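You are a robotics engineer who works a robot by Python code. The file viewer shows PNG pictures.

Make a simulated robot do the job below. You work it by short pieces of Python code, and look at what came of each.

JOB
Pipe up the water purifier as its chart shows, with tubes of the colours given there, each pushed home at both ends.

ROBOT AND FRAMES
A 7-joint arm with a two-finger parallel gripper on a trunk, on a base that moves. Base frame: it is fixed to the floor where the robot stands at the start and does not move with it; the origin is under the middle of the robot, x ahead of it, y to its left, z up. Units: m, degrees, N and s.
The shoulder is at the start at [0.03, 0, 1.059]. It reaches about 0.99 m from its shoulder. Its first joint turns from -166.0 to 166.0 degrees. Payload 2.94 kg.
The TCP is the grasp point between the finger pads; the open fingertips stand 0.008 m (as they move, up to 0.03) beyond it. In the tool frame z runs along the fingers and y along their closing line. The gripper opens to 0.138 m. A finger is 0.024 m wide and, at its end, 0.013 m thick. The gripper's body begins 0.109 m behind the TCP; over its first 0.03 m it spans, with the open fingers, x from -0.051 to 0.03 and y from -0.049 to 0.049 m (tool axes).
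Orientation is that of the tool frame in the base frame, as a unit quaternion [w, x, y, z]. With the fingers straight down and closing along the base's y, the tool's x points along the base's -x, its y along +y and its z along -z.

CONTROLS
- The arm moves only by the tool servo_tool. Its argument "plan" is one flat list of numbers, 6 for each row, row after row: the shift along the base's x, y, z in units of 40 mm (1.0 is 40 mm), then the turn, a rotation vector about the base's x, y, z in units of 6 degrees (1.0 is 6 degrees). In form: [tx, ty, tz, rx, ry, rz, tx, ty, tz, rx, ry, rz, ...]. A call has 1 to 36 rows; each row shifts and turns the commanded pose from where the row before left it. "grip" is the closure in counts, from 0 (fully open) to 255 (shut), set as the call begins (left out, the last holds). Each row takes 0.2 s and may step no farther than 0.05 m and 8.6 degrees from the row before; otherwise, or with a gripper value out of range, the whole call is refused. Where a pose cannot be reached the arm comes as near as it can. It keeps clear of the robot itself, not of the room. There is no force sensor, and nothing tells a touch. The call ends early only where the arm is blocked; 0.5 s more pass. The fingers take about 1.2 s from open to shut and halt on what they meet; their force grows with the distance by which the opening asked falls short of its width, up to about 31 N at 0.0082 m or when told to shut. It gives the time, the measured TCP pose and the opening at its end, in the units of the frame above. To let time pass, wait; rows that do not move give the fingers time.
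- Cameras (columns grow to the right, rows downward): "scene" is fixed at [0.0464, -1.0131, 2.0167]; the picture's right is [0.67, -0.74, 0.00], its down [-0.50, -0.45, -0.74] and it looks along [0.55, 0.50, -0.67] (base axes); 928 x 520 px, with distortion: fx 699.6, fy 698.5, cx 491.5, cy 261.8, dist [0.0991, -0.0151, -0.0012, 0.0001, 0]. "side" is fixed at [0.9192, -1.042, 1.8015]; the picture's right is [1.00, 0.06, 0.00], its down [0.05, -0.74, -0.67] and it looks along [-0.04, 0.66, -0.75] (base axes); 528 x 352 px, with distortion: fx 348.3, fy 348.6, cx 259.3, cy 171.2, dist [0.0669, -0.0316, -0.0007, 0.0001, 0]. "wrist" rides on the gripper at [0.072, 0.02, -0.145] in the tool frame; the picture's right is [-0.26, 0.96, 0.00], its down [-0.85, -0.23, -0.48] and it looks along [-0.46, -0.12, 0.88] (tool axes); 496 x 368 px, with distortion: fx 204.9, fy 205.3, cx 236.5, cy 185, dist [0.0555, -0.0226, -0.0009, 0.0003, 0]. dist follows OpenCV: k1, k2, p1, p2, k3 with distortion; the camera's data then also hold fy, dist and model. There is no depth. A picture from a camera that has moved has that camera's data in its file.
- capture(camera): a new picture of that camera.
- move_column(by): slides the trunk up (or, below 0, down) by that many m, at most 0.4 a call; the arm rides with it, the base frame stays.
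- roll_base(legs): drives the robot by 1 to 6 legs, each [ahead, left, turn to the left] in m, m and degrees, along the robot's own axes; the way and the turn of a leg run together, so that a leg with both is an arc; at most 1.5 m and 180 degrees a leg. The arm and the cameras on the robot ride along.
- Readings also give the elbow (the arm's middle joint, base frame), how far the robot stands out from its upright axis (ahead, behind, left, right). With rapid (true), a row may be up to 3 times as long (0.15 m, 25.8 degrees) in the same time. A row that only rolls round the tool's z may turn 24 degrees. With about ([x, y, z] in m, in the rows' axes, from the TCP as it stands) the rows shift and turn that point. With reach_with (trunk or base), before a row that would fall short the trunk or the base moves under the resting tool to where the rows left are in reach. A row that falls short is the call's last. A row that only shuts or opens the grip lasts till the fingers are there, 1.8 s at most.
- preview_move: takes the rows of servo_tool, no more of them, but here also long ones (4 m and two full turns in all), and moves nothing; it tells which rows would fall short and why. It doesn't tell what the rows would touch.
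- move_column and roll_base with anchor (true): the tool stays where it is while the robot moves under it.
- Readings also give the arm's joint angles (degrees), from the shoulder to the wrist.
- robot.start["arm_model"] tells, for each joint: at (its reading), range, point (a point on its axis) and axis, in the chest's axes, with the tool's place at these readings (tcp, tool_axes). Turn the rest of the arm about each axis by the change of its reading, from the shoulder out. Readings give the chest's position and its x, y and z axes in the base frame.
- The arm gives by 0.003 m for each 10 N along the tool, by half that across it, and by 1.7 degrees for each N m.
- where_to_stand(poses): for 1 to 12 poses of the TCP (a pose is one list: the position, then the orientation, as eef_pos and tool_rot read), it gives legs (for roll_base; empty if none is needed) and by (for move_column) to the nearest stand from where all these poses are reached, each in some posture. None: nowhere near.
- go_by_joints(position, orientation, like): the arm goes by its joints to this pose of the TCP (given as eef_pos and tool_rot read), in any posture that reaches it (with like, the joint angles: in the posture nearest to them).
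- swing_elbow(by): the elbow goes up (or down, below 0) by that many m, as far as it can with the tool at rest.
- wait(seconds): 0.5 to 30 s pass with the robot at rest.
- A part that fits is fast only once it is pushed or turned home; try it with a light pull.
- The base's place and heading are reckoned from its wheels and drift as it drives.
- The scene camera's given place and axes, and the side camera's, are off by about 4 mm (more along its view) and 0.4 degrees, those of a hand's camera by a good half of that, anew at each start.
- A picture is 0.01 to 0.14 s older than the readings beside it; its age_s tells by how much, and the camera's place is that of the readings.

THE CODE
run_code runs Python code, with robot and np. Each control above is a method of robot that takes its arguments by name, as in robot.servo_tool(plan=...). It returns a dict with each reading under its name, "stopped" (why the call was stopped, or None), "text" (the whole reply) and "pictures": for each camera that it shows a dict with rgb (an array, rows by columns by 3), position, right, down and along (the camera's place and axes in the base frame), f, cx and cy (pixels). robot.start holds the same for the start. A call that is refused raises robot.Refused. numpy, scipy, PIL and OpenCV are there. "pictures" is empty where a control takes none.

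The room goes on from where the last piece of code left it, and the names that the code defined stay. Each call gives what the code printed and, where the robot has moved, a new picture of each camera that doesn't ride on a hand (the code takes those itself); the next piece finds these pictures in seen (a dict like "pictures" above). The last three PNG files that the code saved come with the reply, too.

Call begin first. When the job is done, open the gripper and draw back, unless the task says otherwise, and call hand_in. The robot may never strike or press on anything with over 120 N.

Request:
begin()

```text
The code runs in /workdir/runs/start0.
time: 0.0
eef_pos: [0.2136, -0.2685, 1.0376]
tool_rot: [0.0, 0.0, 1.0, 0.001]
gripper_width: 0.138
joint angles: [13.2, -9.1, -38.4, 120.8, -6.1, 66.4, -48.8]
elbow: [-0.0048, -0.0125, 1.4182]
trunk travel left (down, up): [-0.279, 0.175]
robot x, y, heading: [0.0001, -0.0016, -0.1]
stands out: [0.283, 0.283, 0.283, 0.361]
chest position: [-0.0007, 0.0009, 1.0594]
chest axes: [[1.0, 0.0, 0.0], [0.0, 1.0, 0.0], [0.0, 0.0, 1.0]]
at 0 s; pictures: scene, side
```

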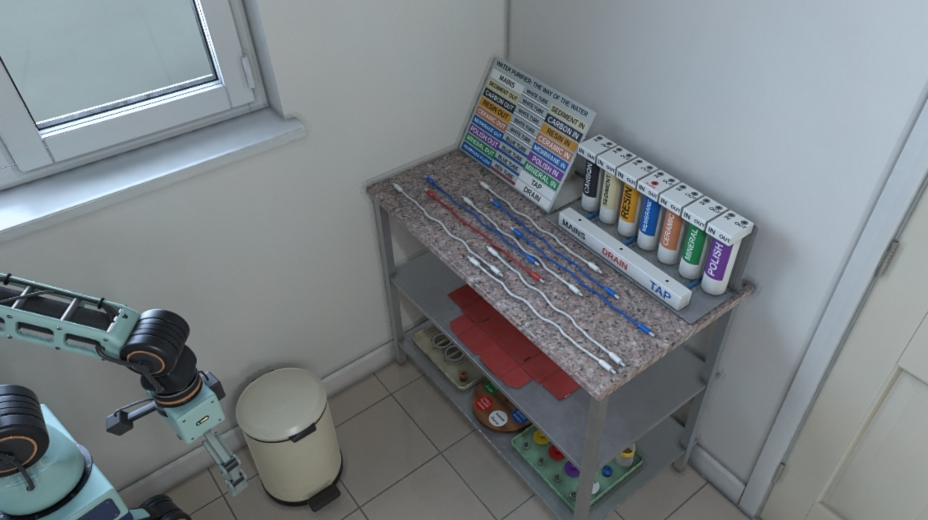

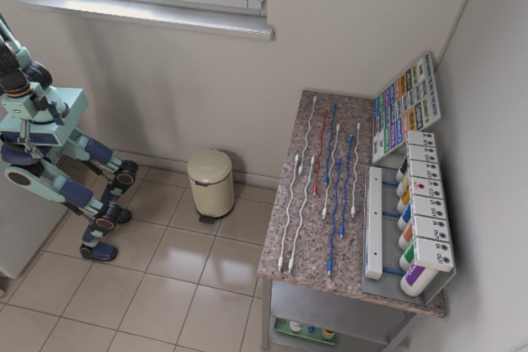

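```python
import cv2, json
from PIL import Image
print(robot.start.keys())
for k,v in robot.start.items():
    if k!='pictures' and k!='text': print(k,v)
for k,v in robot.start['pictures'].items():
    print(k,{a:b for a,b in v.items() if a!='rgb'})
def save(img,name,box=None,s=1):
    a=img
    if box: a=img[box[1]:box[3],box[0]:box[2]]
    if s!=1: a=cv2.resize(a,None,fx=s,fy=s,interpolation=cv2.INTER_CUBIC)
    Image.fromarray(np.ascontiguousarray(a)).save(name)
P=robot.start['pictures']
save(P['scene']['rgb'],'a.png',(440,40,780,330),4)
save(P['scene']['rgb'],'b.png',(350,150,700,410),4)
save(P['side']['rgb'],'c.png',(240,40,480,330),4)
```

```text
dict_keys(['stopped', 'text', 'time', 'eef_pos', 'tool_rot', 'gripper_width', 'joint angles', 'elbow', 'trunk travel left (down, up)', 'robot x, y, heading', 'stands out', 'chest position', 'chest axes', 'pictures', 'arm_model'])
stopped None
time 0.0
eef_pos [0.2136, -0.2685, 1.0376]
tool_rot [0.0, 0.0, 1.0, 0.001]
gripper_width 0.138
joint angles [13.2, -9.1, -38.4, 120.8, -6.1, 66.4, -48.8]
elbow [-0.0048, -0.0125, 1.4182]
trunk travel left (down, up) [-0.279, 0.175]
robot x, y, heading [0.0001, -0.0016, -0.1]
stands out [0.283, 0.283, 0.283, 0.361]
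chest position [-0.0007, 0.0009, 1.0594]
chest axes [[1.0, 0.0, 0.0], [0.0, 1.0, 0.0], [0.0, 0.0, 1.0]]
arm_model {'at': [13.21, -9.08, -38.39, 120.85, -6.14, 66.41, -48.78], 'range': [[-164.0, 164.0], [-84.0, 118.0], [-147.0, 147.0], [2.0, 147.0], [-164.0, 164.0], [-115.0, 115.0], [-172.0, 172.0]], 'point': [[0.03, 0.0, -0.14], [0.03, 0.0, 0.0], [0.0134, 0.0039, 0.1066], [-0.0044, -0.0138, 0.3597], [0.0694, -0.1036, 0.3461], [0.2132, -0.2677, 0.2508], [0.2132, -0.2677, 0.1808]], 'axis': [[0.0, 0.0, -1.0], [0.2285, 0.9735, 0.0], [-0.1537, 0.0361, 0.9875], [0.7761, 0.6229, 0.098], [0.6039, -0.6894, -0.4001], [0.7522, 0.6589, 0.0], [0.0, 0.0, -1.0]], 'slides': [False, False, False, False, False, False, False], 'tcp': [0.2132, -0.2677, -0.0212], 'tool_axes': [[-1.0, 0.0001, 0.0], [0.0001, 1.0, 0.0], [0.0, 0.0, -1.0]]}
scene {'position': array([ 0.0464, -1.0131,  2.0167]), 'right': array([ 0.6735, -0.7392,  0.    ]), 'down': array([-0.4962, -0.4521, -0.7412]), 'along': array([ 0.5479,  0.4992, -0.6713]), 'f': 699.6, 'cx': 491.5, 'cy': 261.8, 'fy': 698.5, 'dist': array([ 0.0991, -0.0151, -0.0012,  0.0001,  0.    ]), 'model': 'radial', 'age_s': 0.061}
wrist {'position': array([ 0.1418, -0.248 ,  1.1828]), 'right': array([ 2.634e-01,  9.646e-01, -6.000e-04]), 'down': array([ 0.8486, -0.2314,  0.4757]), 'along': array([ 0.4588, -0.1258, -0.8796]), 'f': 204.9, 'cx': 236.5, 'cy': 185.0, 'fy': 205.3, 'dist': array([ 0.0555, -0.0226, -0.0009,  0.0003,  0.    ]), 'model': 'radial', 'age_s': 0.028}
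side {'position': array([ 0.9192, -1.042 ,  1.8015]), 'right': array([0.9981, 0.0613, 0.    ]), 'down': array([ 0.0457, -0.7448, -0.6657]), 'along': array([-0.0408,  0.6644, -0.7463]), 'f': 348.3, 'cx': 259.3, 'cy': 171.2, 'fy': 348.6, 'dist': array([ 0.0669, -0.0316, -0.0007,  0.0001,  0.    ]), 'model': 'radial', 'age_s': 0.109}
at 0 s; pictures: a.png, b.png, c.png
```

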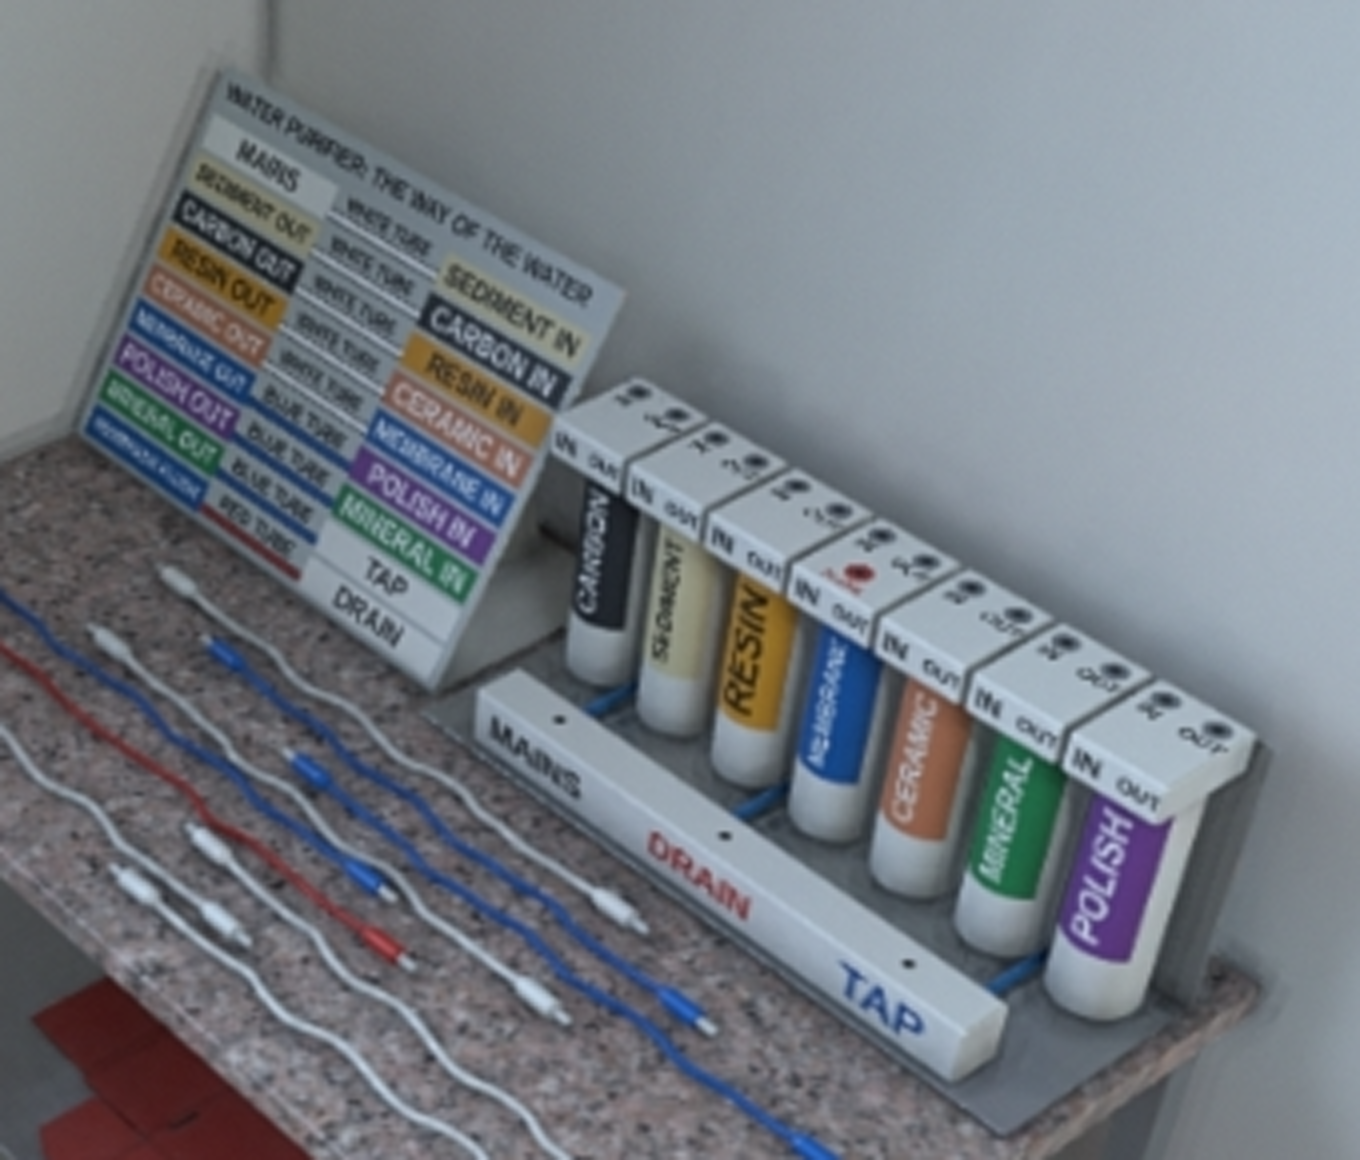

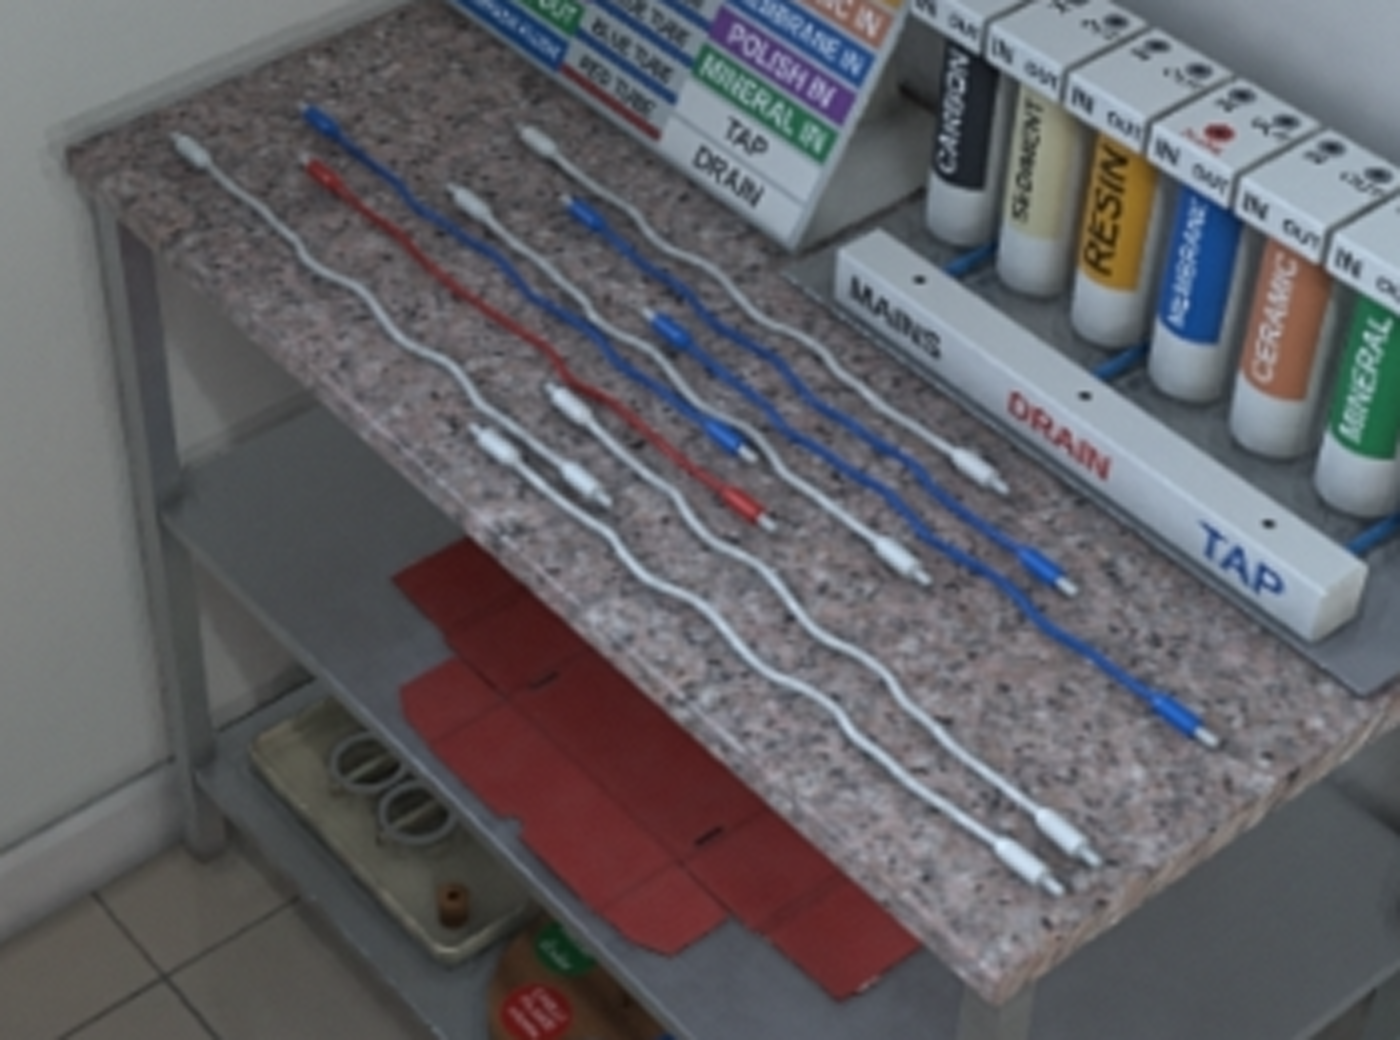

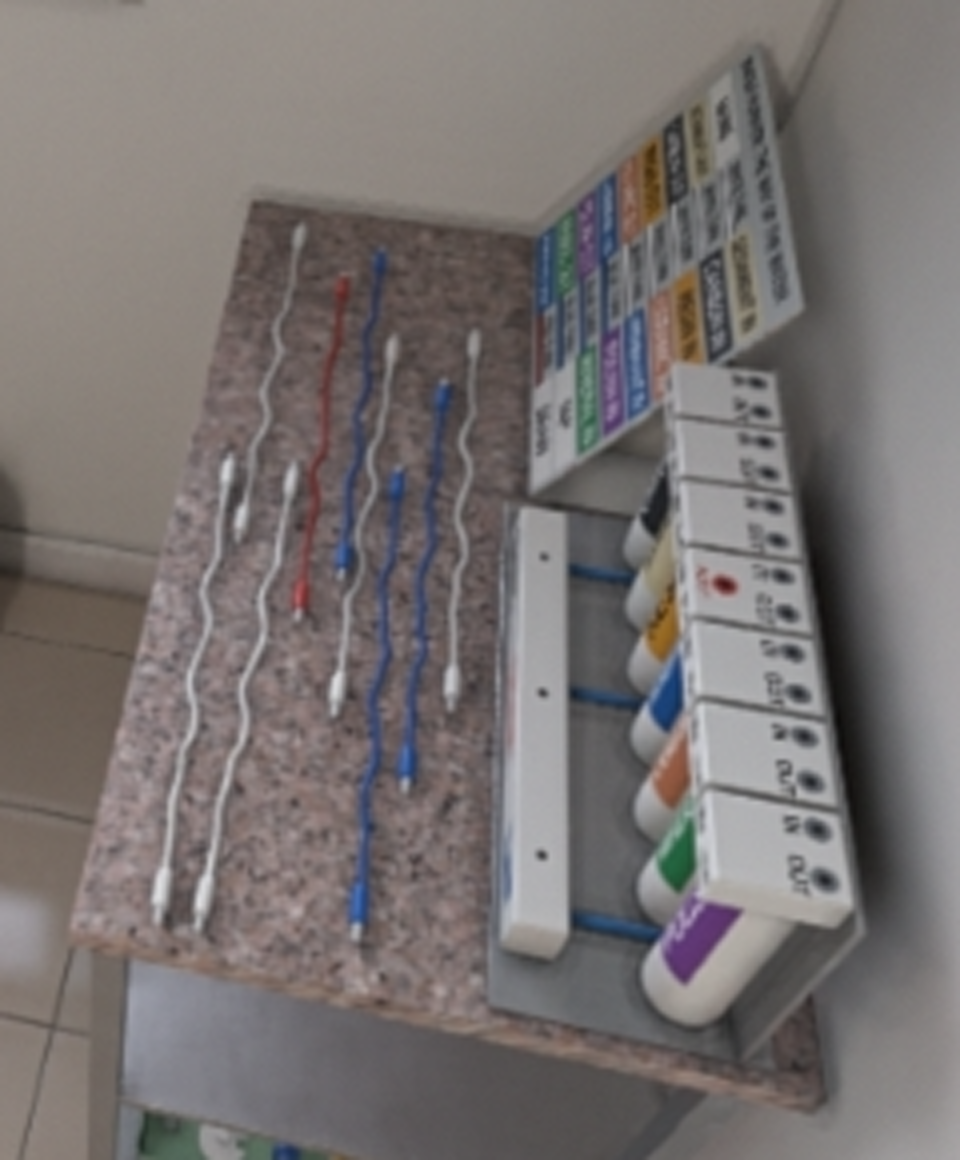

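```python
import time
from scipy.spatial.transform import Rotation as Rot
np.set_printoptions(precision=4,suppress=True,linewidth=160)
def Kof(c): return np.array([[c['f'],0,c['cx']],[0,c['fy'],c['cy']],[0,0,1.]])
def Rof(c): return np.array([c['right'],c['down'],c['along']]).T
def ray(c,u,v):
    p=cv2.undistortPoints(np.array([[[u,v]]],float),Kof(c),np.array(c['dist']))[0,0]
    d=Rof(c)@np.array([p[0],p[1],1.]); return np.array(c['position']),d/np.linalg.norm(d)
def proj(c,X):
    X=np.atleast_2d(np.array(X,float)); Y=(X-c['position'])@Rof(c)
    return cv2.projectPoints(Y,np.zeros(3),np.zeros(3),Kof(c),np.array(c['dist']))[0][:,0]
def tri(obs):
    A=np.zeros((3,3));b=np.zeros(3);rs=[]
    for c,u,v in obs:
        o,d=ray(c,u,v);M=np.eye(3)-np.outer(d,d);A+=M;b+=M@o;rs.append((o,M))
    X=np.linalg.solve(A,b);return X,[round(float(np.linalg.norm(M@(X-o))),4) for o,M in rs]
def onz(c,u,v,z):
    o,d=ray(c,u,v);return o+d*(z-o[2])/d[2]
S=P['scene'];D=P['side']
def A_(x,y): return (S,440+(x+.5)/4-.5,40+(y+.5)/4-.5)
def B_(x,y): return (S,350+(x+.5)/4-.5,150+(y+.5)/4-.5)
def C_(x,y): return (D,240+(x+.5)/4-.5,40+(y+.5)/4-.5)
pts={'mains':(A_(560,719),C_(544,556)),'drain':(A_(725,835),C_(543,692)),'tap':(A_(908,963),C_(542,855)),
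'flush':(A_(859,573),C_(726,585)),'polout':(A_(1217,730),C_(826,881)),'polin':(A_(1167,700),C_(818,830)),'carin':(A_(639,391),C_(757,383)),
'tabFR':(B_(995,990),C_(73,935)),'tabFL':(B_(68,150),C_(252,203)),'tabBR':(A_(1258,985),C_(825,1100)),
'w1':(B_(1020,865),C_(162,890)),'w2':(B_(1060,833),C_(205,895)),'b':(B_(1178,716),C_(359,905)),'w0':(B_(190,150),C_(299,240)),'r':(B_(742,503),C_(301,595)),
'chartTR':(A_(625,290),C_(803,310)),'chartBR':(A_(435,690),C_(532,495)),'chartTL':(A_(220,68),C_(755,45)),'headFR':(A_(1165,795),C_(712,880))}
for k,o in pts.items(): print(k,*tri(o))
save(P['wrist']['rgb'],'a.png',s=2)
```

```text
mains [ 1.2847 -0.2024  0.8465] [0.0004, 0.0004]
drain [ 1.2604 -0.351   0.8462] [0.0001, 0.0001]
tap [ 1.2358 -0.5     0.846 ] [0.0008, 0.0008]
flush [ 1.3492 -0.363   1.0073] [0.0003, 0.0003]
polout [ 1.3512 -0.5963  1.0079] [0.0015, 0.0015]
polin [ 1.3555 -0.5628  1.0098] [0.001, 0.001]
carin [ 1.4256 -0.1436  1.0086] [0.0001, 0.0001]
tabFR [ 0.8851 -0.5596  0.7856] [0.0003, 0.0003]
tabFL [1.0416 0.3914 0.7927] [0.0016, 0.0016]
tabBR [ 1.4178 -0.6455  0.7917] [0.0015, 0.0015]
w1 [ 0.9523 -0.5262  0.8021] [0.0001, 0.0001]
w2 [ 0.9855 -0.5293  0.8032] [0.0005, 0.0005]
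b [ 1.1033 -0.5298  0.8044] [0.0, 0.0]
w0 [1.0951 0.3162 0.7988] [0.0004, 0.0004]
r [ 1.0732 -0.2264  0.8038] [0.0007, 0.0007]
chartTR [ 1.4548 -0.1049  1.0556] [0.0007, 0.0007]
chartBR [ 1.3032 -0.0836  0.799 ] [0.0015, 0.0015]
chartTL [1.5219 0.3187 1.0507] [0.0008, 0.0008]
headFR [ 1.283  -0.6012  1.0067] [0.0004, 0.0004]
at 0 s; pictures: a.png
```

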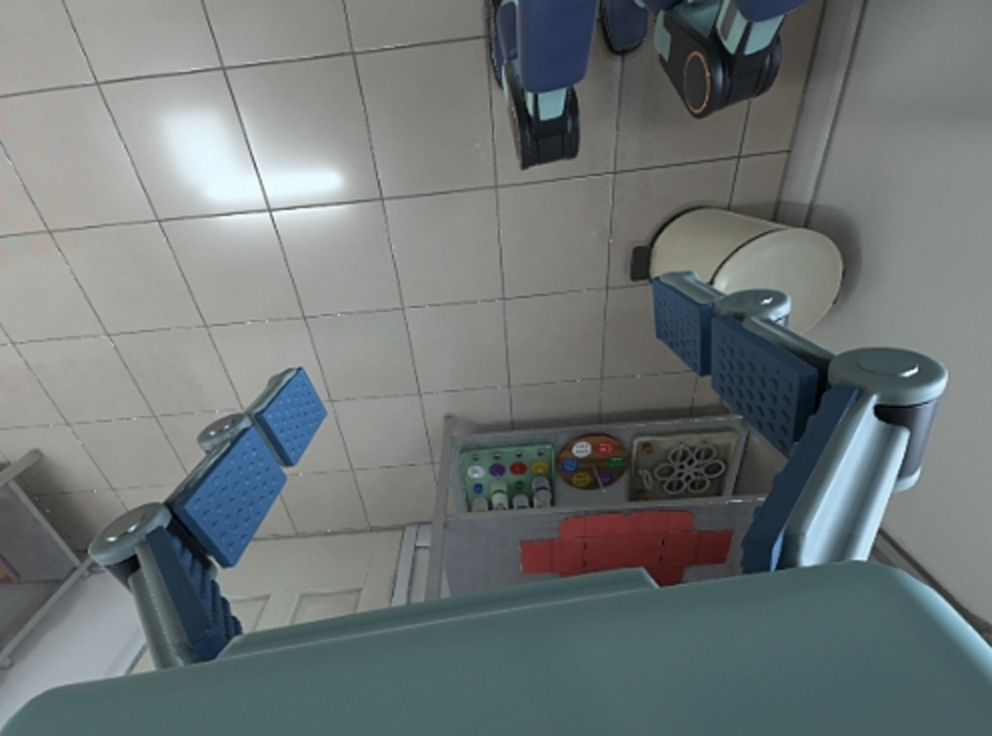

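```python
TH=np.radians(-9.3)
RT=Rot.from_euler('z',TH).as_matrix()  # table->base
def T(X): return np.array(X)@RT
def Bs(X): return np.array(X)@RT.T
for k,o in pts.items(): print(k,T(tri(o)[0]))
X,e=tri([(S,282,404),(D,210,165)]);print('bin top',X,T(X),e)
for uv in [(237,408),(327,400),(282,441),(285,368)]: print(T(onz(S,*uv,X[2])))
X,e=tri([(S,324,498),(D,206,220)]);print('pedal',X,T(X),e)
print('wall base',T(onz(D,160,181,0)),T(onz(D,260,201,0)))
X,e=tri([(S,304,127),(D,273,32)]);print('sill',X,T(X),e)
print('back wall',T(onz(S,720,490,0)))
tubes={'w0':((190,150),(582,482)),'w1':((493,443),(1020,865)),'w2':((568,402),(1060,833)),'r':((322,175),(742,503)),'b0':((320,120),(726,437)),'w3':((472,203),(895,555)),'b1':((668,330),(1178,716)),'b2':((584,215),(1044,567)),'w4':((540,142),(973,466))}
for k,(a,b) in tubes.items():
    A1=T(onz(*B_(*a),0.802));B1=T(onz(*B_(*b),0.802));print(k,A1,B1,np.linalg.norm(A1-B1))
def ortho(c,z,u0,u1,v0,v1,res=0.001):
    us=np.arange(u1,u0,-res);vs=np.arange(v1,v0,-res)
    U,V=np.meshgrid(us,vs,indexing='ij')
    X=Bs(np.stack([U.ravel(),V.ravel(),np.full(U.size,z)],1))
    Y=(X-c['position'])@Rof(c); x=Y[:,0]/Y[:,2];y=Y[:,1]/Y[:,2];r2=x*x+y*y;k1,k2,p1,p2,k3=c['dist']
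    f=1+k1*r2+k2*r2*r2
    xd=x*f+2*p1*x*y+p2*(r2+2*x*x);yd=y*f+p1*(r2+2*y*y)+2*p2*x*y
    mx=(xd*c['f']+c['cx']);my=(yd*c['fy']+c['cy']);bad=(Y[:,2]<=0)|(r2>3);mx[bad]=-9;my[bad]=-9
    return cv2.remap(c['rgb'],mx.reshape(U.shape).astype(np.float32),my.reshape(U.shape).astype(np.float32),cv2.INTER_CUBIC)
save(ortho(S,0.802,0.9,1.5,-0.45,0.6,0.00075),'a.png')
save(D['rgb'],'b.png',(0,0,260,300),3)
```

```text
mains [1.3005 0.0079 0.8465]
drain [ 1.3006 -0.1427  0.8462]
tap [ 1.3004 -0.2938  0.846 ]
flush [ 1.3901 -0.1402  1.0073]
polout [ 1.4298 -0.3701  1.0079]
polin [ 1.4286 -0.3363  1.0098]
carin [1.4301 0.0887 1.0086]
tabFR [ 0.9639 -0.4092  0.7856]
tabFL [0.9646 0.5546 0.7927]
tabBR [ 1.5035 -0.4079  0.7917]
w1 [ 1.0248 -0.3654  0.8021]
w2 [ 1.0581 -0.3631  0.8032]
b [ 1.1744 -0.3446  0.8044]
w0 [1.0296 0.489  0.7988]
r [ 1.0957 -0.05    0.8038]
chartTR [1.4526 0.1316 1.0556]
chartBR [1.2996 0.1281 0.799 ]
chartTL [1.4504 0.5605 1.0507]
headFR [ 1.3633 -0.386   1.0067]
bin top [0.5564 0.2746 0.3443] [0.5047 0.3609 0.3443] [0.008, 0.008]
[0.3989 0.4178 0.3443]
[0.6097 0.2825 0.3443]
[0.4489 0.2367 0.3443]
[0.5686 0.4672 0.3443]
pedal [0.5276 0.1121 0.0421] [0.5026 0.1959 0.0421] [0.0008, 0.0008]
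wall base [0.0874 0.4527 0.    ] [ 0.7805  0.4376 -0.    ]
sill [0.887  0.4029 1.0661] [0.8103 0.5409 1.0661] [0.0082, 0.0082]
back wall [ 1.491  -0.5189  0.    ]
w0 [1.0277 0.4857 0.802 ] [1.0295 0.0287 0.802 ] 0.45696374319453315
w1 [1.0075 0.0936 0.802 ] [ 1.0249 -0.3655  0.802 ] 0.4594513466531824
w2 [1.0707 0.0951 0.802 ] [ 1.0588 -0.363   0.802 ] 0.45830913983357324
r [1.086  0.4012 0.802 ] [ 1.0967 -0.0494  0.802 ] 0.4506984852415323
b0 [1.1236 0.4581 0.802 ] [1.1297 0.0043 0.802 ] 0.4537920350275857
w3 [1.1511 0.3073 0.802 ] [ 1.14   -0.1437  0.802 ] 0.4511618429135694
b1 [1.1699 0.1112 0.802 ] [ 1.1763 -0.3433  0.802 ] 0.4545412975107464
b2 [1.2051 0.2466 0.802 ] [ 1.2045 -0.2081  0.802 ] 0.4547556860005697
w4 [1.2347 0.3354 0.802 ] [ 1.2354 -0.115   0.802 ] 0.4503759680815596
at 0 s; pictures: a.png, b.png
```

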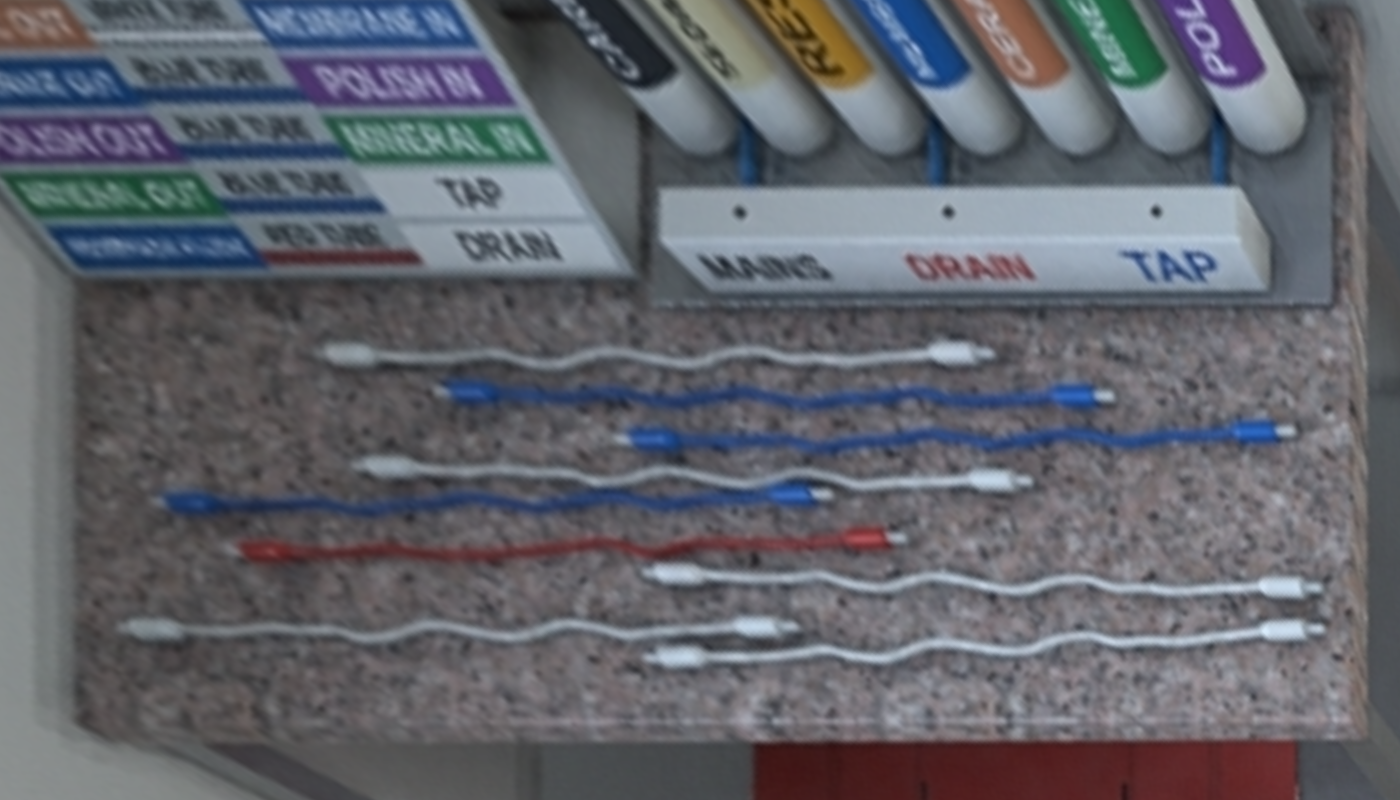

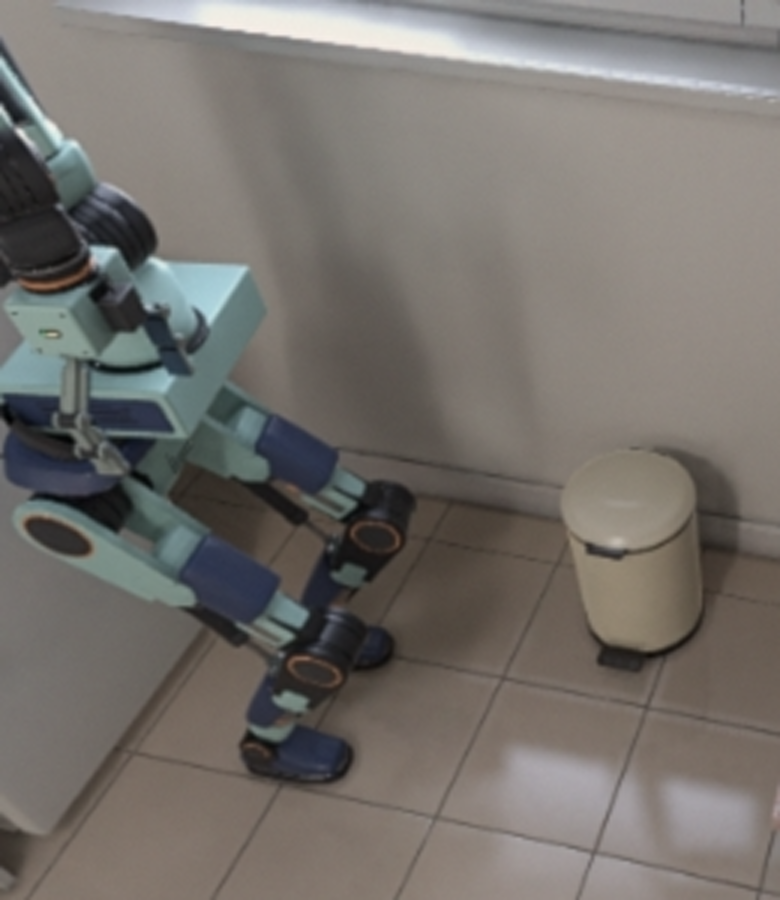

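```python
def show(r):
    print({k:r[k] for k in ['stopped','time','eef_pos','tool_rot','gripper_width','joint angles','elbow','robot x, y, heading','chest position','stands out'] if k in r})
r=robot.roll_base(legs=[[0.15,-0.18,0],[0,0,-9.2],[0.42,0,0]])
print(r['text'])
```

```text
time: 5.3
eef_pos: [0.7323, -0.5469, 1.0376]
tool_rot: [0.0, 0.077, 0.997, 0.0]
gripper_width: 0.138
joint angles: [13.2, -9.1, -38.4, 120.8, -6.1, 66.4, -48.8]
elbow: [0.554, -0.2636, 1.4176]
trunk travel left (down, up): [-0.279, 0.175]
robot x, y, heading: [0.5618, -0.2513, -8.8]
stands out: [0.283, 0.283, 0.283, 0.361]
chest position: [0.564, -0.2501, 1.0591]
chest axes: [[0.9881, -0.1538, -0.0001], [0.1538, 0.9881, 0.0], [0.0001, 0.0, 1.0]]
at 5 s; pictures: scene, side
```

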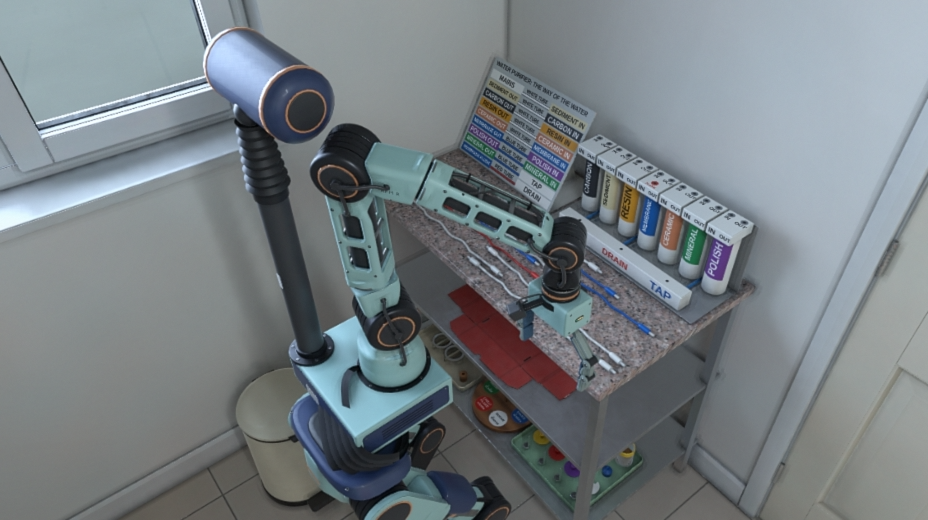

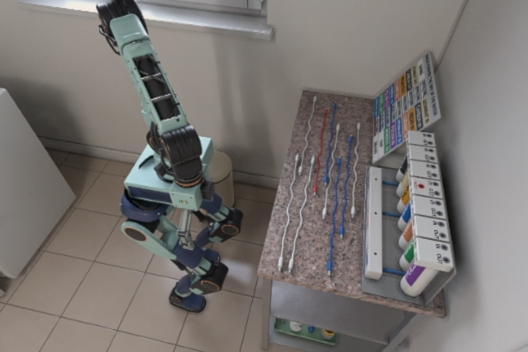

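```python
from scipy.spatial.transform import Slerp
from scipy.optimize import least_squares
ST={'r':r}
def q2R(q): return Rot.from_quat([q[1],q[2],q[3],q[0]]).as_matrix()
def R2q(R):
    q=Rot.from_matrix(R).as_quat(); return [q[3],q[0],q[1],q[2]]
def pose(r=None):
    r=r or ST['r']; return T(r['eef_pos']), RT.T@q2R(r['tool_rot'])
def Rx(a): return Rot.from_euler('x',a,degrees=True).as_matrix()
def Ry(a): return Rot.from_euler('y',a,degrees=True).as_matrix()
def Rz(a): return Rot.from_euler('z',a,degrees=True).as_matrix()
RD=np.diag([-1.,1,-1])
def ori(tilt=0,yaw=0,roll=0):
    # fingers down, tilted toward +u by tilt, then yawed about z; camera on the robot's side
    return Rz(yaw)@Ry(-tilt)@RD@Rz(roll)
def rv(R): return Rot.from_matrix(R).as_rotvec()
def rows_between(p0,R0,p1,R1,step=0.03,astep=6):
    d=Bs(np.array(p1)-p0); w=np.degrees(Bs(rv(R1@R0.T)))
    n=max(1,int(np.ceil(np.linalg.norm(d)/step-1e-9)),int(np.ceil(np.linalg.norm(w)/astep-1e-9)))
    return [list(d/n/0.04)+list(w/n/6)]*n
def st(r=None):
    r=r or ST['r'];p,R=pose(r)
    print('t',r['time'],'p',p,'z',R[:,2].round(3),'y',R[:,1].round(3),'w',r['gripper_width'],'q',r['joint angles'],'chest z',r['chest position'][2],r['stopped'] or '')
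def run_rows(rows,grip=None,**kw):
    for i in range(0,len(rows),36):
        a=dict(plan=[float(x) for row in rows[i:i+36] for x in row],**kw)
        if grip is not None: a['grip']=int(grip)
        r=robot.servo_tool(**a);ST['r']=r
        if r['stopped']: print('STOPPED',r['stopped']);break
    return r
def path(wps,step=0.03,astep=6,grip=None,**kw):
    p,R=pose();rows=[]
    for p1,R1 in wps:
        p1=p if p1 is None else np.array(p1,float);R1=R if R1 is None else R1
        rows+=rows_between(p,R,p1,R1,step,astep);p,R=p1,R1
    r=run_rows(rows,grip,**kw)
    pm,Rm=pose();ST['err']=(pm-p,np.degrees(rv(Rm@R.T)))
    return r
def move(p=None,R=None,**kw): return path([(p,R)],**kw)
def cap(cam='wrist'):
    r=robot.capture(camera=cam);c=r['pictures'][cam]
    if 'eef_pos' in r: ST['r']=r
    c['tool']=pose();c['w']=ST['r']['gripper_width']
    return c
AM=robot.start['arm_model']
def fk(q):
    R=np.eye(3);t=np.zeros(3);pts_=[]
    for i in range(7):
        a=np.array(AM['axis'][i]);p=np.array(AM['point'][i]);pts_.append(R@p+t)
        Ri=Rot.from_rotvec(a/np.linalg.norm(a)*np.radians(q[i]-AM['at'][i])).as_matrix()
        t=R@(p-Ri@p)+t;R=R@Ri
    return R@np.array(AM['tcp'])+t,R@np.array(AM['tool_axes']).T,pts_
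print(fk([0]*7))
r=move([0.95,-0.2,1.12],ori(20));st();print(ST['err']);print(r['text'])
c=cap();print(c.keys());save(c['rgb'],'a.png',s=2)
```

```text
(array([0.03  , 0.0001, 0.982 ]), array([[ 1.    , -0.    ,  0.    ],
       [ 0.    ,  1.    ,  0.0001],
       [-0.    , -0.0001,  1.    ]]), [array([ 0.03,  0.  , -0.14]), array([0.03, 0.  , 0.  ]), array([0.03 , 0.   , 0.108]), array([ 0.0642, -0.    ,  0.36  ]), array([ 0.03  , -0.    ,  0.4719]), array([0.03  , 0.0001, 0.71  ]), array([0.03  , 0.0001, 0.78  ])])
t 7.7 p [ 0.9497 -0.198   1.1199] z [ 0.344  0.    -0.939] y [0. 1. 0.] w 0.138 q [-0.9, -24.7, -8.0, 124.1, -1.5, 60.4, -5.8] chest z 1.0586 
(array([-0.0003,  0.002 , -0.0001]), array([ 0.0213, -0.1142, -0.0205]))
time: 7.7
eef_pos: [0.9052, -0.3489, 1.1199]
tool_rot: [0.174, 0.08, 0.981, -0.014]
gripper_width: 0.138
joint angles: [-0.9, -24.7, -8.0, 124.1, -1.5, 60.4, -5.8]
elbow: [0.4728, -0.2406, 1.399]
joints allow a turn about the tool's z of: [10.0, -230.0]
trunk travel left (down, up): [-0.279, 0.175]
robot x, y, heading: [0.5635, -0.2486, -8.8]
stands out: [0.368, 0.283, 0.283, 0.283]
chest position: [0.5645, -0.2503, 1.0586]
chest axes: [[0.9881, -0.1539, 0.0], [0.1539, 0.9881, 0.0001], [0.0, -0.0001, 1.0]]
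dict_keys(['position', 'right', 'down', 'along', 'f', 'cx', 'cy', 'fy', 'dist', 'model', 'age_s', 'rgb', 'tool', 'w'])
at 8 s; pictures: scene, side, a.png
```

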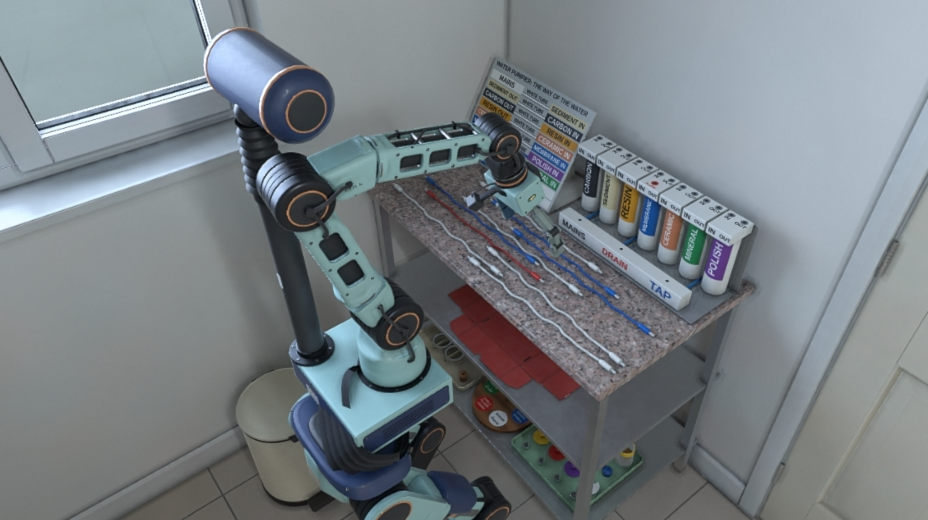

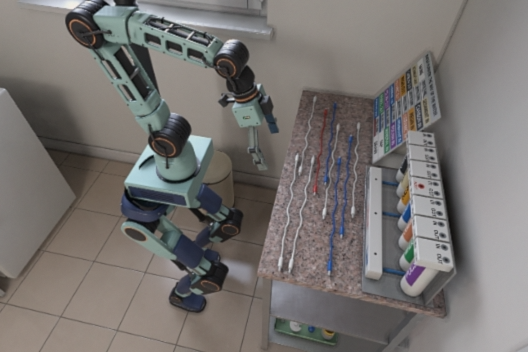

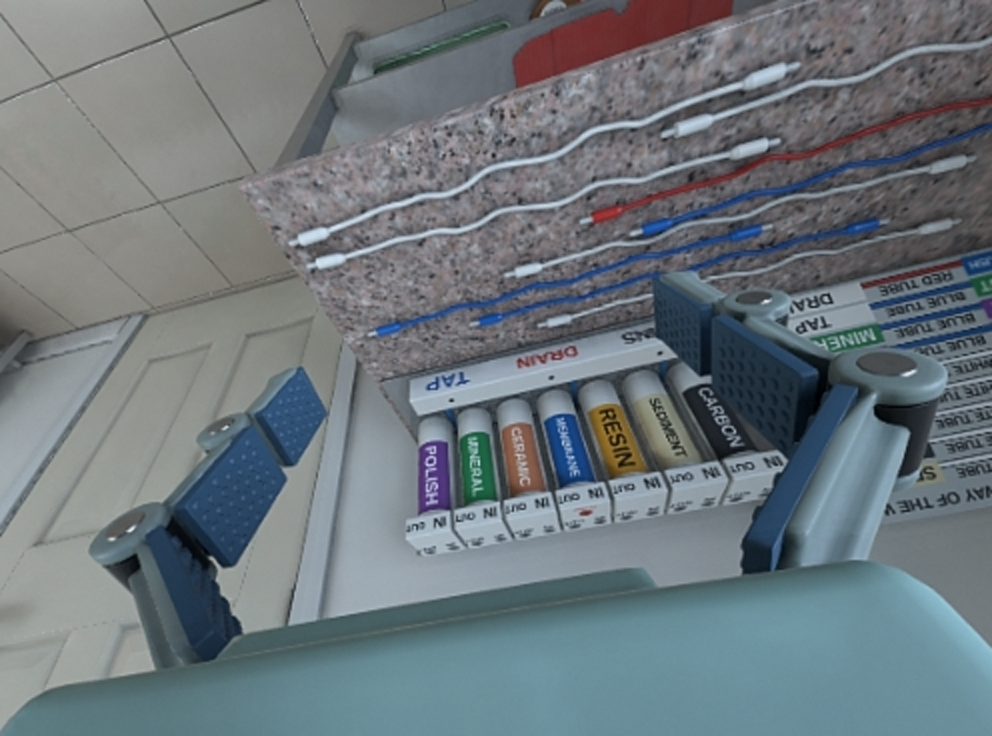

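```python
def distort(c,Y):
    x=Y[:,0]/Y[:,2];y=Y[:,1]/Y[:,2];r2=x*x+y*y;k1,k2,p1,p2,k3=c['dist']
    f=1+k1*r2+k2*r2*r2
    xd=x*f+2*p1*x*y+p2*(r2+2*x*x);yd=y*f+p1*(r2+2*y*y)+2*p2*x*y
    mx=(xd*c['f']+c['cx']);my=(yd*c['fy']+c['cy']);bad=(Y[:,2]<=0)|(r2>3.2);mx[bad]=-9;my[bad]=-9
    return mx,my
def virt(c,X,span=0.2,n=800,up=(0,0,1),h=None):
    # an upright pinhole view from camera c centred on table-frame point X, 'span' metres wide there
    h=h or n
    o=np.array(c['position']);a=Bs(X)-o;d=np.linalg.norm(a);a/=d
    rt=np.cross(a,Bs(up));rt/=np.linalg.norm(rt);dn=np.cross(a,rt);f=n*d/span
    xs,ys=np.meshgrid((np.arange(n)-n/2)/f,(np.arange(h)-h/2)/f)
    Y=(xs.reshape(-1,1)*rt+ys.reshape(-1,1)*dn+a)@Rof(c)
    mx,my=distort(c,Y)
    img=cv2.remap(c['rgb'],mx.reshape(h,n).astype(np.float32),my.reshape(h,n).astype(np.float32),cv2.INTER_CUBIC)
    return dict(rgb=img,position=o,right=rt,down=dn,along=a,f=f,fy=f,cx=n/2,cy=h/2,dist=np.zeros(5))
r=move([1.2,0.22,1.05],ori(40,15));st();print(ST['err']);print(r['text'])
c=cap();save(virt(c,[1.38,0.34,0.92],0.7,1000,h=700)['rgb'],'a.png')
r=move([1.2,-0.14,1.1],ori(40),grip=229);st();print(ST['err'])
c=cap();save(c['rgb'],'b.png',s=2)
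```

```text
t 11.6 p [1.2047 0.2184 1.0492] z [ 0.619  0.162 -0.768] y [-0.253  0.967  0.   ] w 0.138 q [-32.9, 26.5, 7.6, 87.2, -34.9, 33.9, 48.0] chest z 1.0603 
(array([ 0.0047, -0.0016, -0.0008]), array([-0.0416,  0.1858, -0.3317]))
time: 11.6
eef_pos: [1.2242, 0.0208, 1.0492]
tool_rot: [0.34, -0.044, 0.939, 0.016]
gripper_width: 0.138
joint angles: [-32.9, 26.5, 7.6, 87.2, -34.9, 33.9, 48.0]
elbow: [0.7656, -0.1726, 1.3669]
joints allow a turn about the tool's z of: [190.0, -240.0]
trunk travel left (down, up): [-0.279, 0.175]
robot x, y, heading: [0.5635, -0.2486, -8.7]
stands out: [0.644, 0.283, 0.453, 0.283]
chest position: [0.5638, -0.2498, 1.0603]
chest axes: [[0.9881, -0.1538, 0.0], [0.1538, 0.9881, 0.0], [0.0, 0.0, 1.0]]
t 14.7 p [ 1.1964 -0.1409  1.1001] z [ 0.641  0.008 -0.767] y [-0.01   1.     0.002] w 0.0145 q [1.7, 4.2, 3.3, 109.3, -2.3, 26.6, 3.1] chest z 1.0602 
(array([-0.0036, -0.0009,  0.0001]), array([0.1204, 0.1222, 0.556 ]))
at 15 s; pictures: scene, side, a.png, b.png
```

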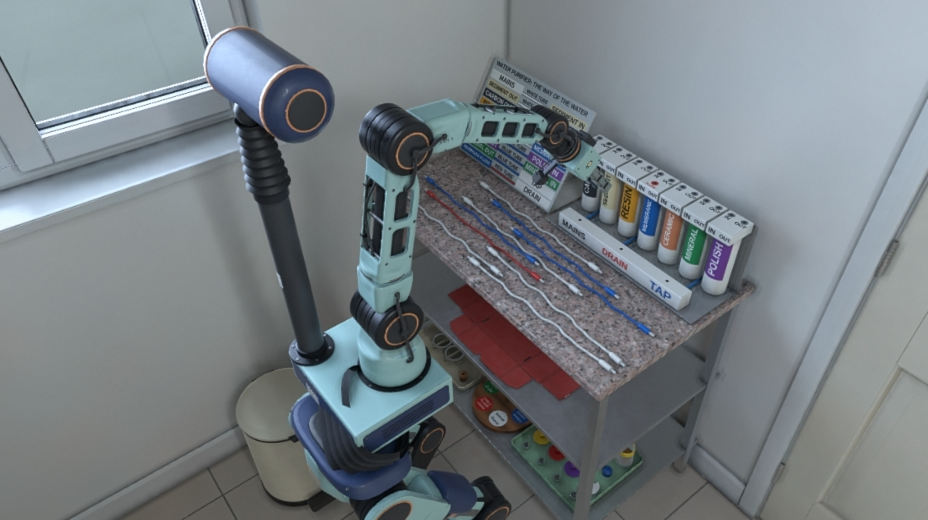

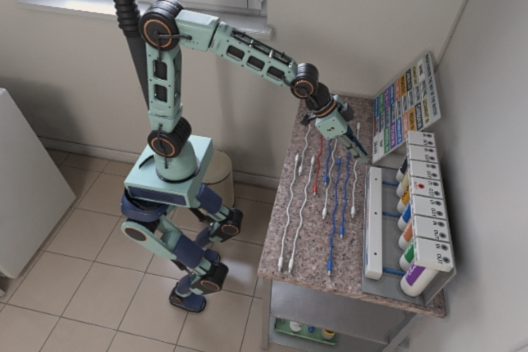

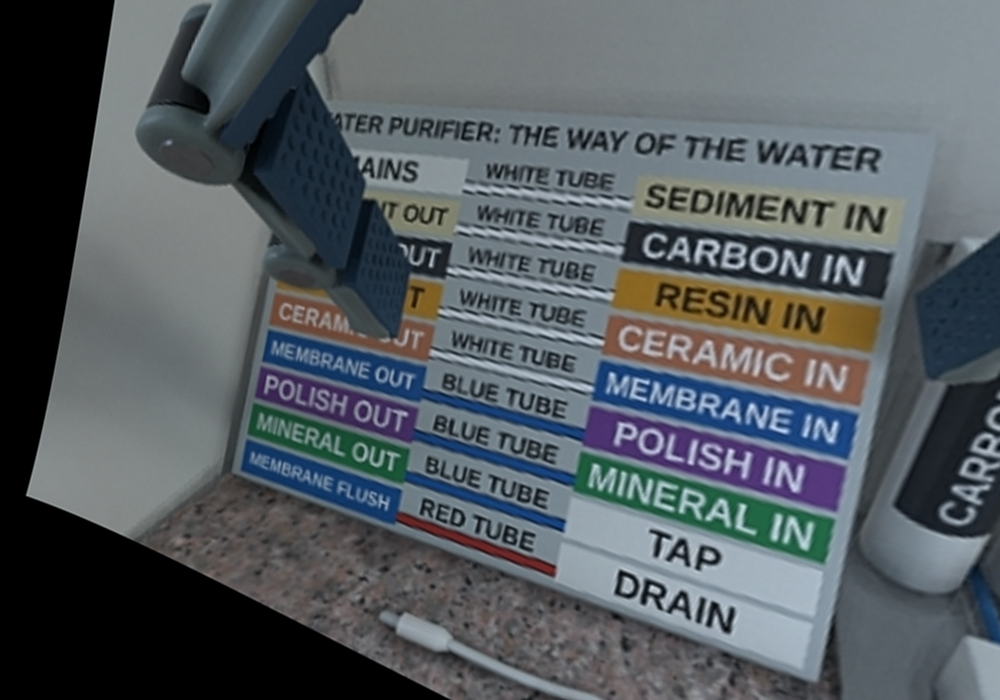

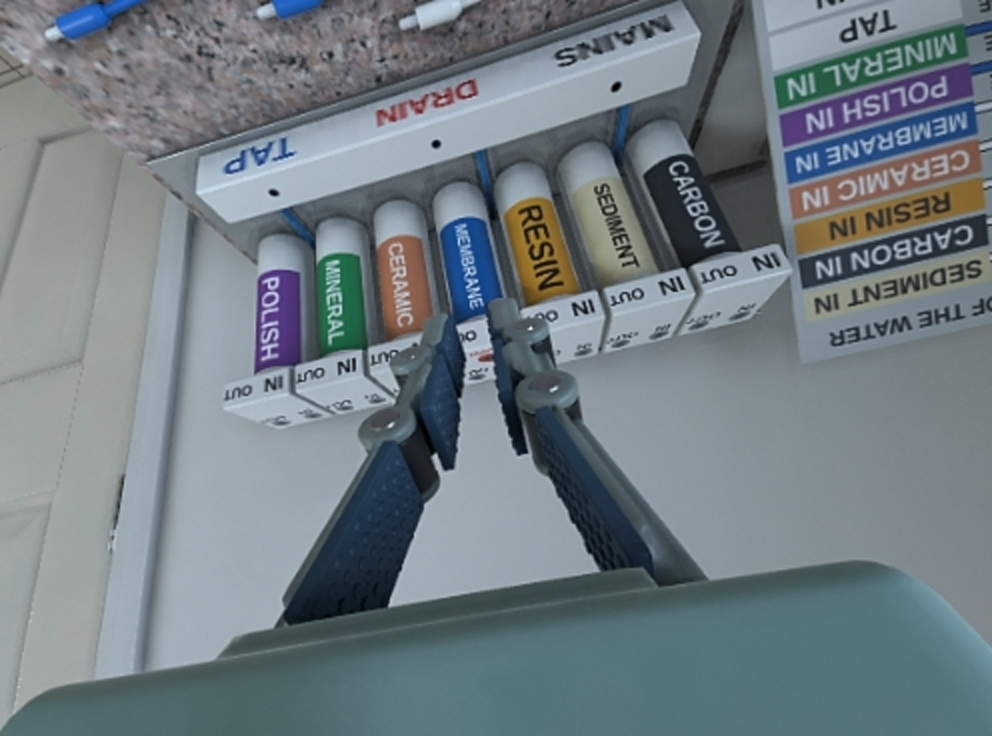

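```python
def wait(s=0.5):
    ST['r']=robot.wait(seconds=s);return ST['r']
def pr():
    r=ST['r'];p,R=pose();ch=np.array(r['chest axes']).T
    pf,Rf,_=fk(r['joint angles']);pf=T(ch@pf+r['chest position'])
    print(r['time'],p,np.degrees(rv(R@ori(40).T)).round(2),'fk',pf,r['robot x, y, heading'],r['chest position'],r['chest axes'][0])
pr();wait(1);pr();wait(1);pr()
for i in range(3):
    run_rows([[0]*6]);pr()
for i in range(3):
    run_rows([list(Bs([0.01,0,0])/0.04)+[0]*3]);pr()
for i in range(3):
    run_rows([list(Bs([-0.01,0,0])/0.04)+[0]*3]);pr()
for i in range(4):
    move([1.2,-0.14,1.1],ori(40));pr()
```

```text
14.7 [ 1.1964 -0.1409  1.1001] [0.12 0.12 0.56] fk [ 1.1963 -0.1398  1.0999] [0.5635, -0.2486, -8.7] [0.5639, -0.2497, 1.0602] [0.9881, -0.1538, -0.0001]
15.7 [ 1.1969 -0.1409  1.1003] [0.21 0.02 0.34] fk [ 1.1964 -0.1407  1.1007] [0.5635, -0.2486, -8.7] [0.5638, -0.2498, 1.0603] [0.9881, -0.1538, 0.0]
16.7 [ 1.1969 -0.1409  1.1003] [0.21 0.02 0.34] fk [ 1.1968 -0.1407  1.101 ] [0.5635, -0.2486, -8.7] [0.5638, -0.2498, 1.0603] [0.9881, -0.1538, 0.0]
16.9 [ 1.1969 -0.1409  1.1003] [0.21 0.02 0.34] fk [ 1.1964 -0.1407  1.1007] [0.5635, -0.2486, -8.7] [0.5638, -0.2498, 1.0603] [0.9881, -0.1538, 0.0]
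17.2 [ 1.1969 -0.1409  1.1003] [0.21 0.02 0.34] fk [ 1.1964 -0.1407  1.1007] [0.5635, -0.2486, -8.7] [0.5638, -0.2498, 1.0603] [0.9881, -0.1538, 0.0]
17.5 [ 1.1969 -0.1409  1.1003] [0.21 0.02 0.34] fk [ 1.1964 -0.1407  1.1007] [0.5635, -0.2486, -8.7] [0.5638, -0.2498, 1.0603] [0.9881, -0.1538, 0.0]
18.2 [ 1.2072 -0.1391  1.1007] [0.05 0.12 0.41] fk [ 1.2061 -0.14    1.1009] [0.5635, -0.2486, -8.7] [0.5636, -0.2498, 1.0603] [0.9881, -0.1538, 0.0002]
18.8 [ 1.2159 -0.1388  1.0996] [0.05 0.12 0.41] fk [ 1.216  -0.1399  1.1014] [0.5635, -0.2486, -8.7] [0.5635, -0.2498, 1.0603] [0.9881, -0.1538, 0.0003]
19.4 [ 1.2274 -0.14    1.0998] [0.05 0.12 0.41] fk [ 1.2273 -0.1389  1.1011] [0.5635, -0.2486, -8.7] [0.5637, -0.2498, 1.0603] [0.9881, -0.1538, 0.0001]
20.0 [ 1.2191 -0.1404  1.1002] [-0.02  0.11  0.26] fk [ 1.2178 -0.1399  1.1006] [0.5635, -0.2486, -8.7] [0.564, -0.2499, 1.0602] [0.9881, -0.1538, -0.0003]
20.7 [ 1.2063 -0.1384  1.0995] [-0.02  0.11  0.26] fk [ 1.2066 -0.1392  1.1003] [0.5635, -0.2486, -8.7] [0.5639, -0.2499, 1.0602] [0.9881, -0.1538, -0.0002]
21.3 [ 1.197  -0.14    1.0998] [-0.02  0.11  0.26] fk [ 1.1969 -0.1398  1.1008] [0.5635, -0.2486, -8.7] [0.5639, -0.2499, 1.0602] [0.9881, -0.1538, -0.0002]
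21.9 [ 1.2007 -0.1403  1.1019] [0.18 0.02 0.09] fk [ 1.1994 -0.1391  1.1022] [0.5635, -0.2486, -8.7] [0.5637, -0.2498, 1.0603] [0.9881, -0.1538, 0.0001]
22.5 [ 1.1991 -0.1397  1.0985] [-0.11 -0.37 -0.03] fk [ 1.1989 -0.1397  1.0997] [0.5635, -0.2486, -8.7] [0.5637, -0.2498, 1.0603] [0.9881, -0.1538, 0.0]
23.0 [ 1.1987 -0.1396  1.1021] [-0.14  0.46 -0.14] fk [ 1.1991 -0.139   1.1019] [0.5635, -0.2486, -8.7] [0.5638, -0.2498, 1.0602] [0.9881, -0.1538, -0.0001]
23.7 [ 1.2007 -0.141   1.0987] [ 0.15 -0.02 -0.17] fk [ 1.2007 -0.1405  1.1001] [0.5635, -0.2486, -8.7] [0.5637, -0.2498, 1.0603] [0.9881, -0.1538, 0.0001]
at 24 s; pictures: scene, side
```

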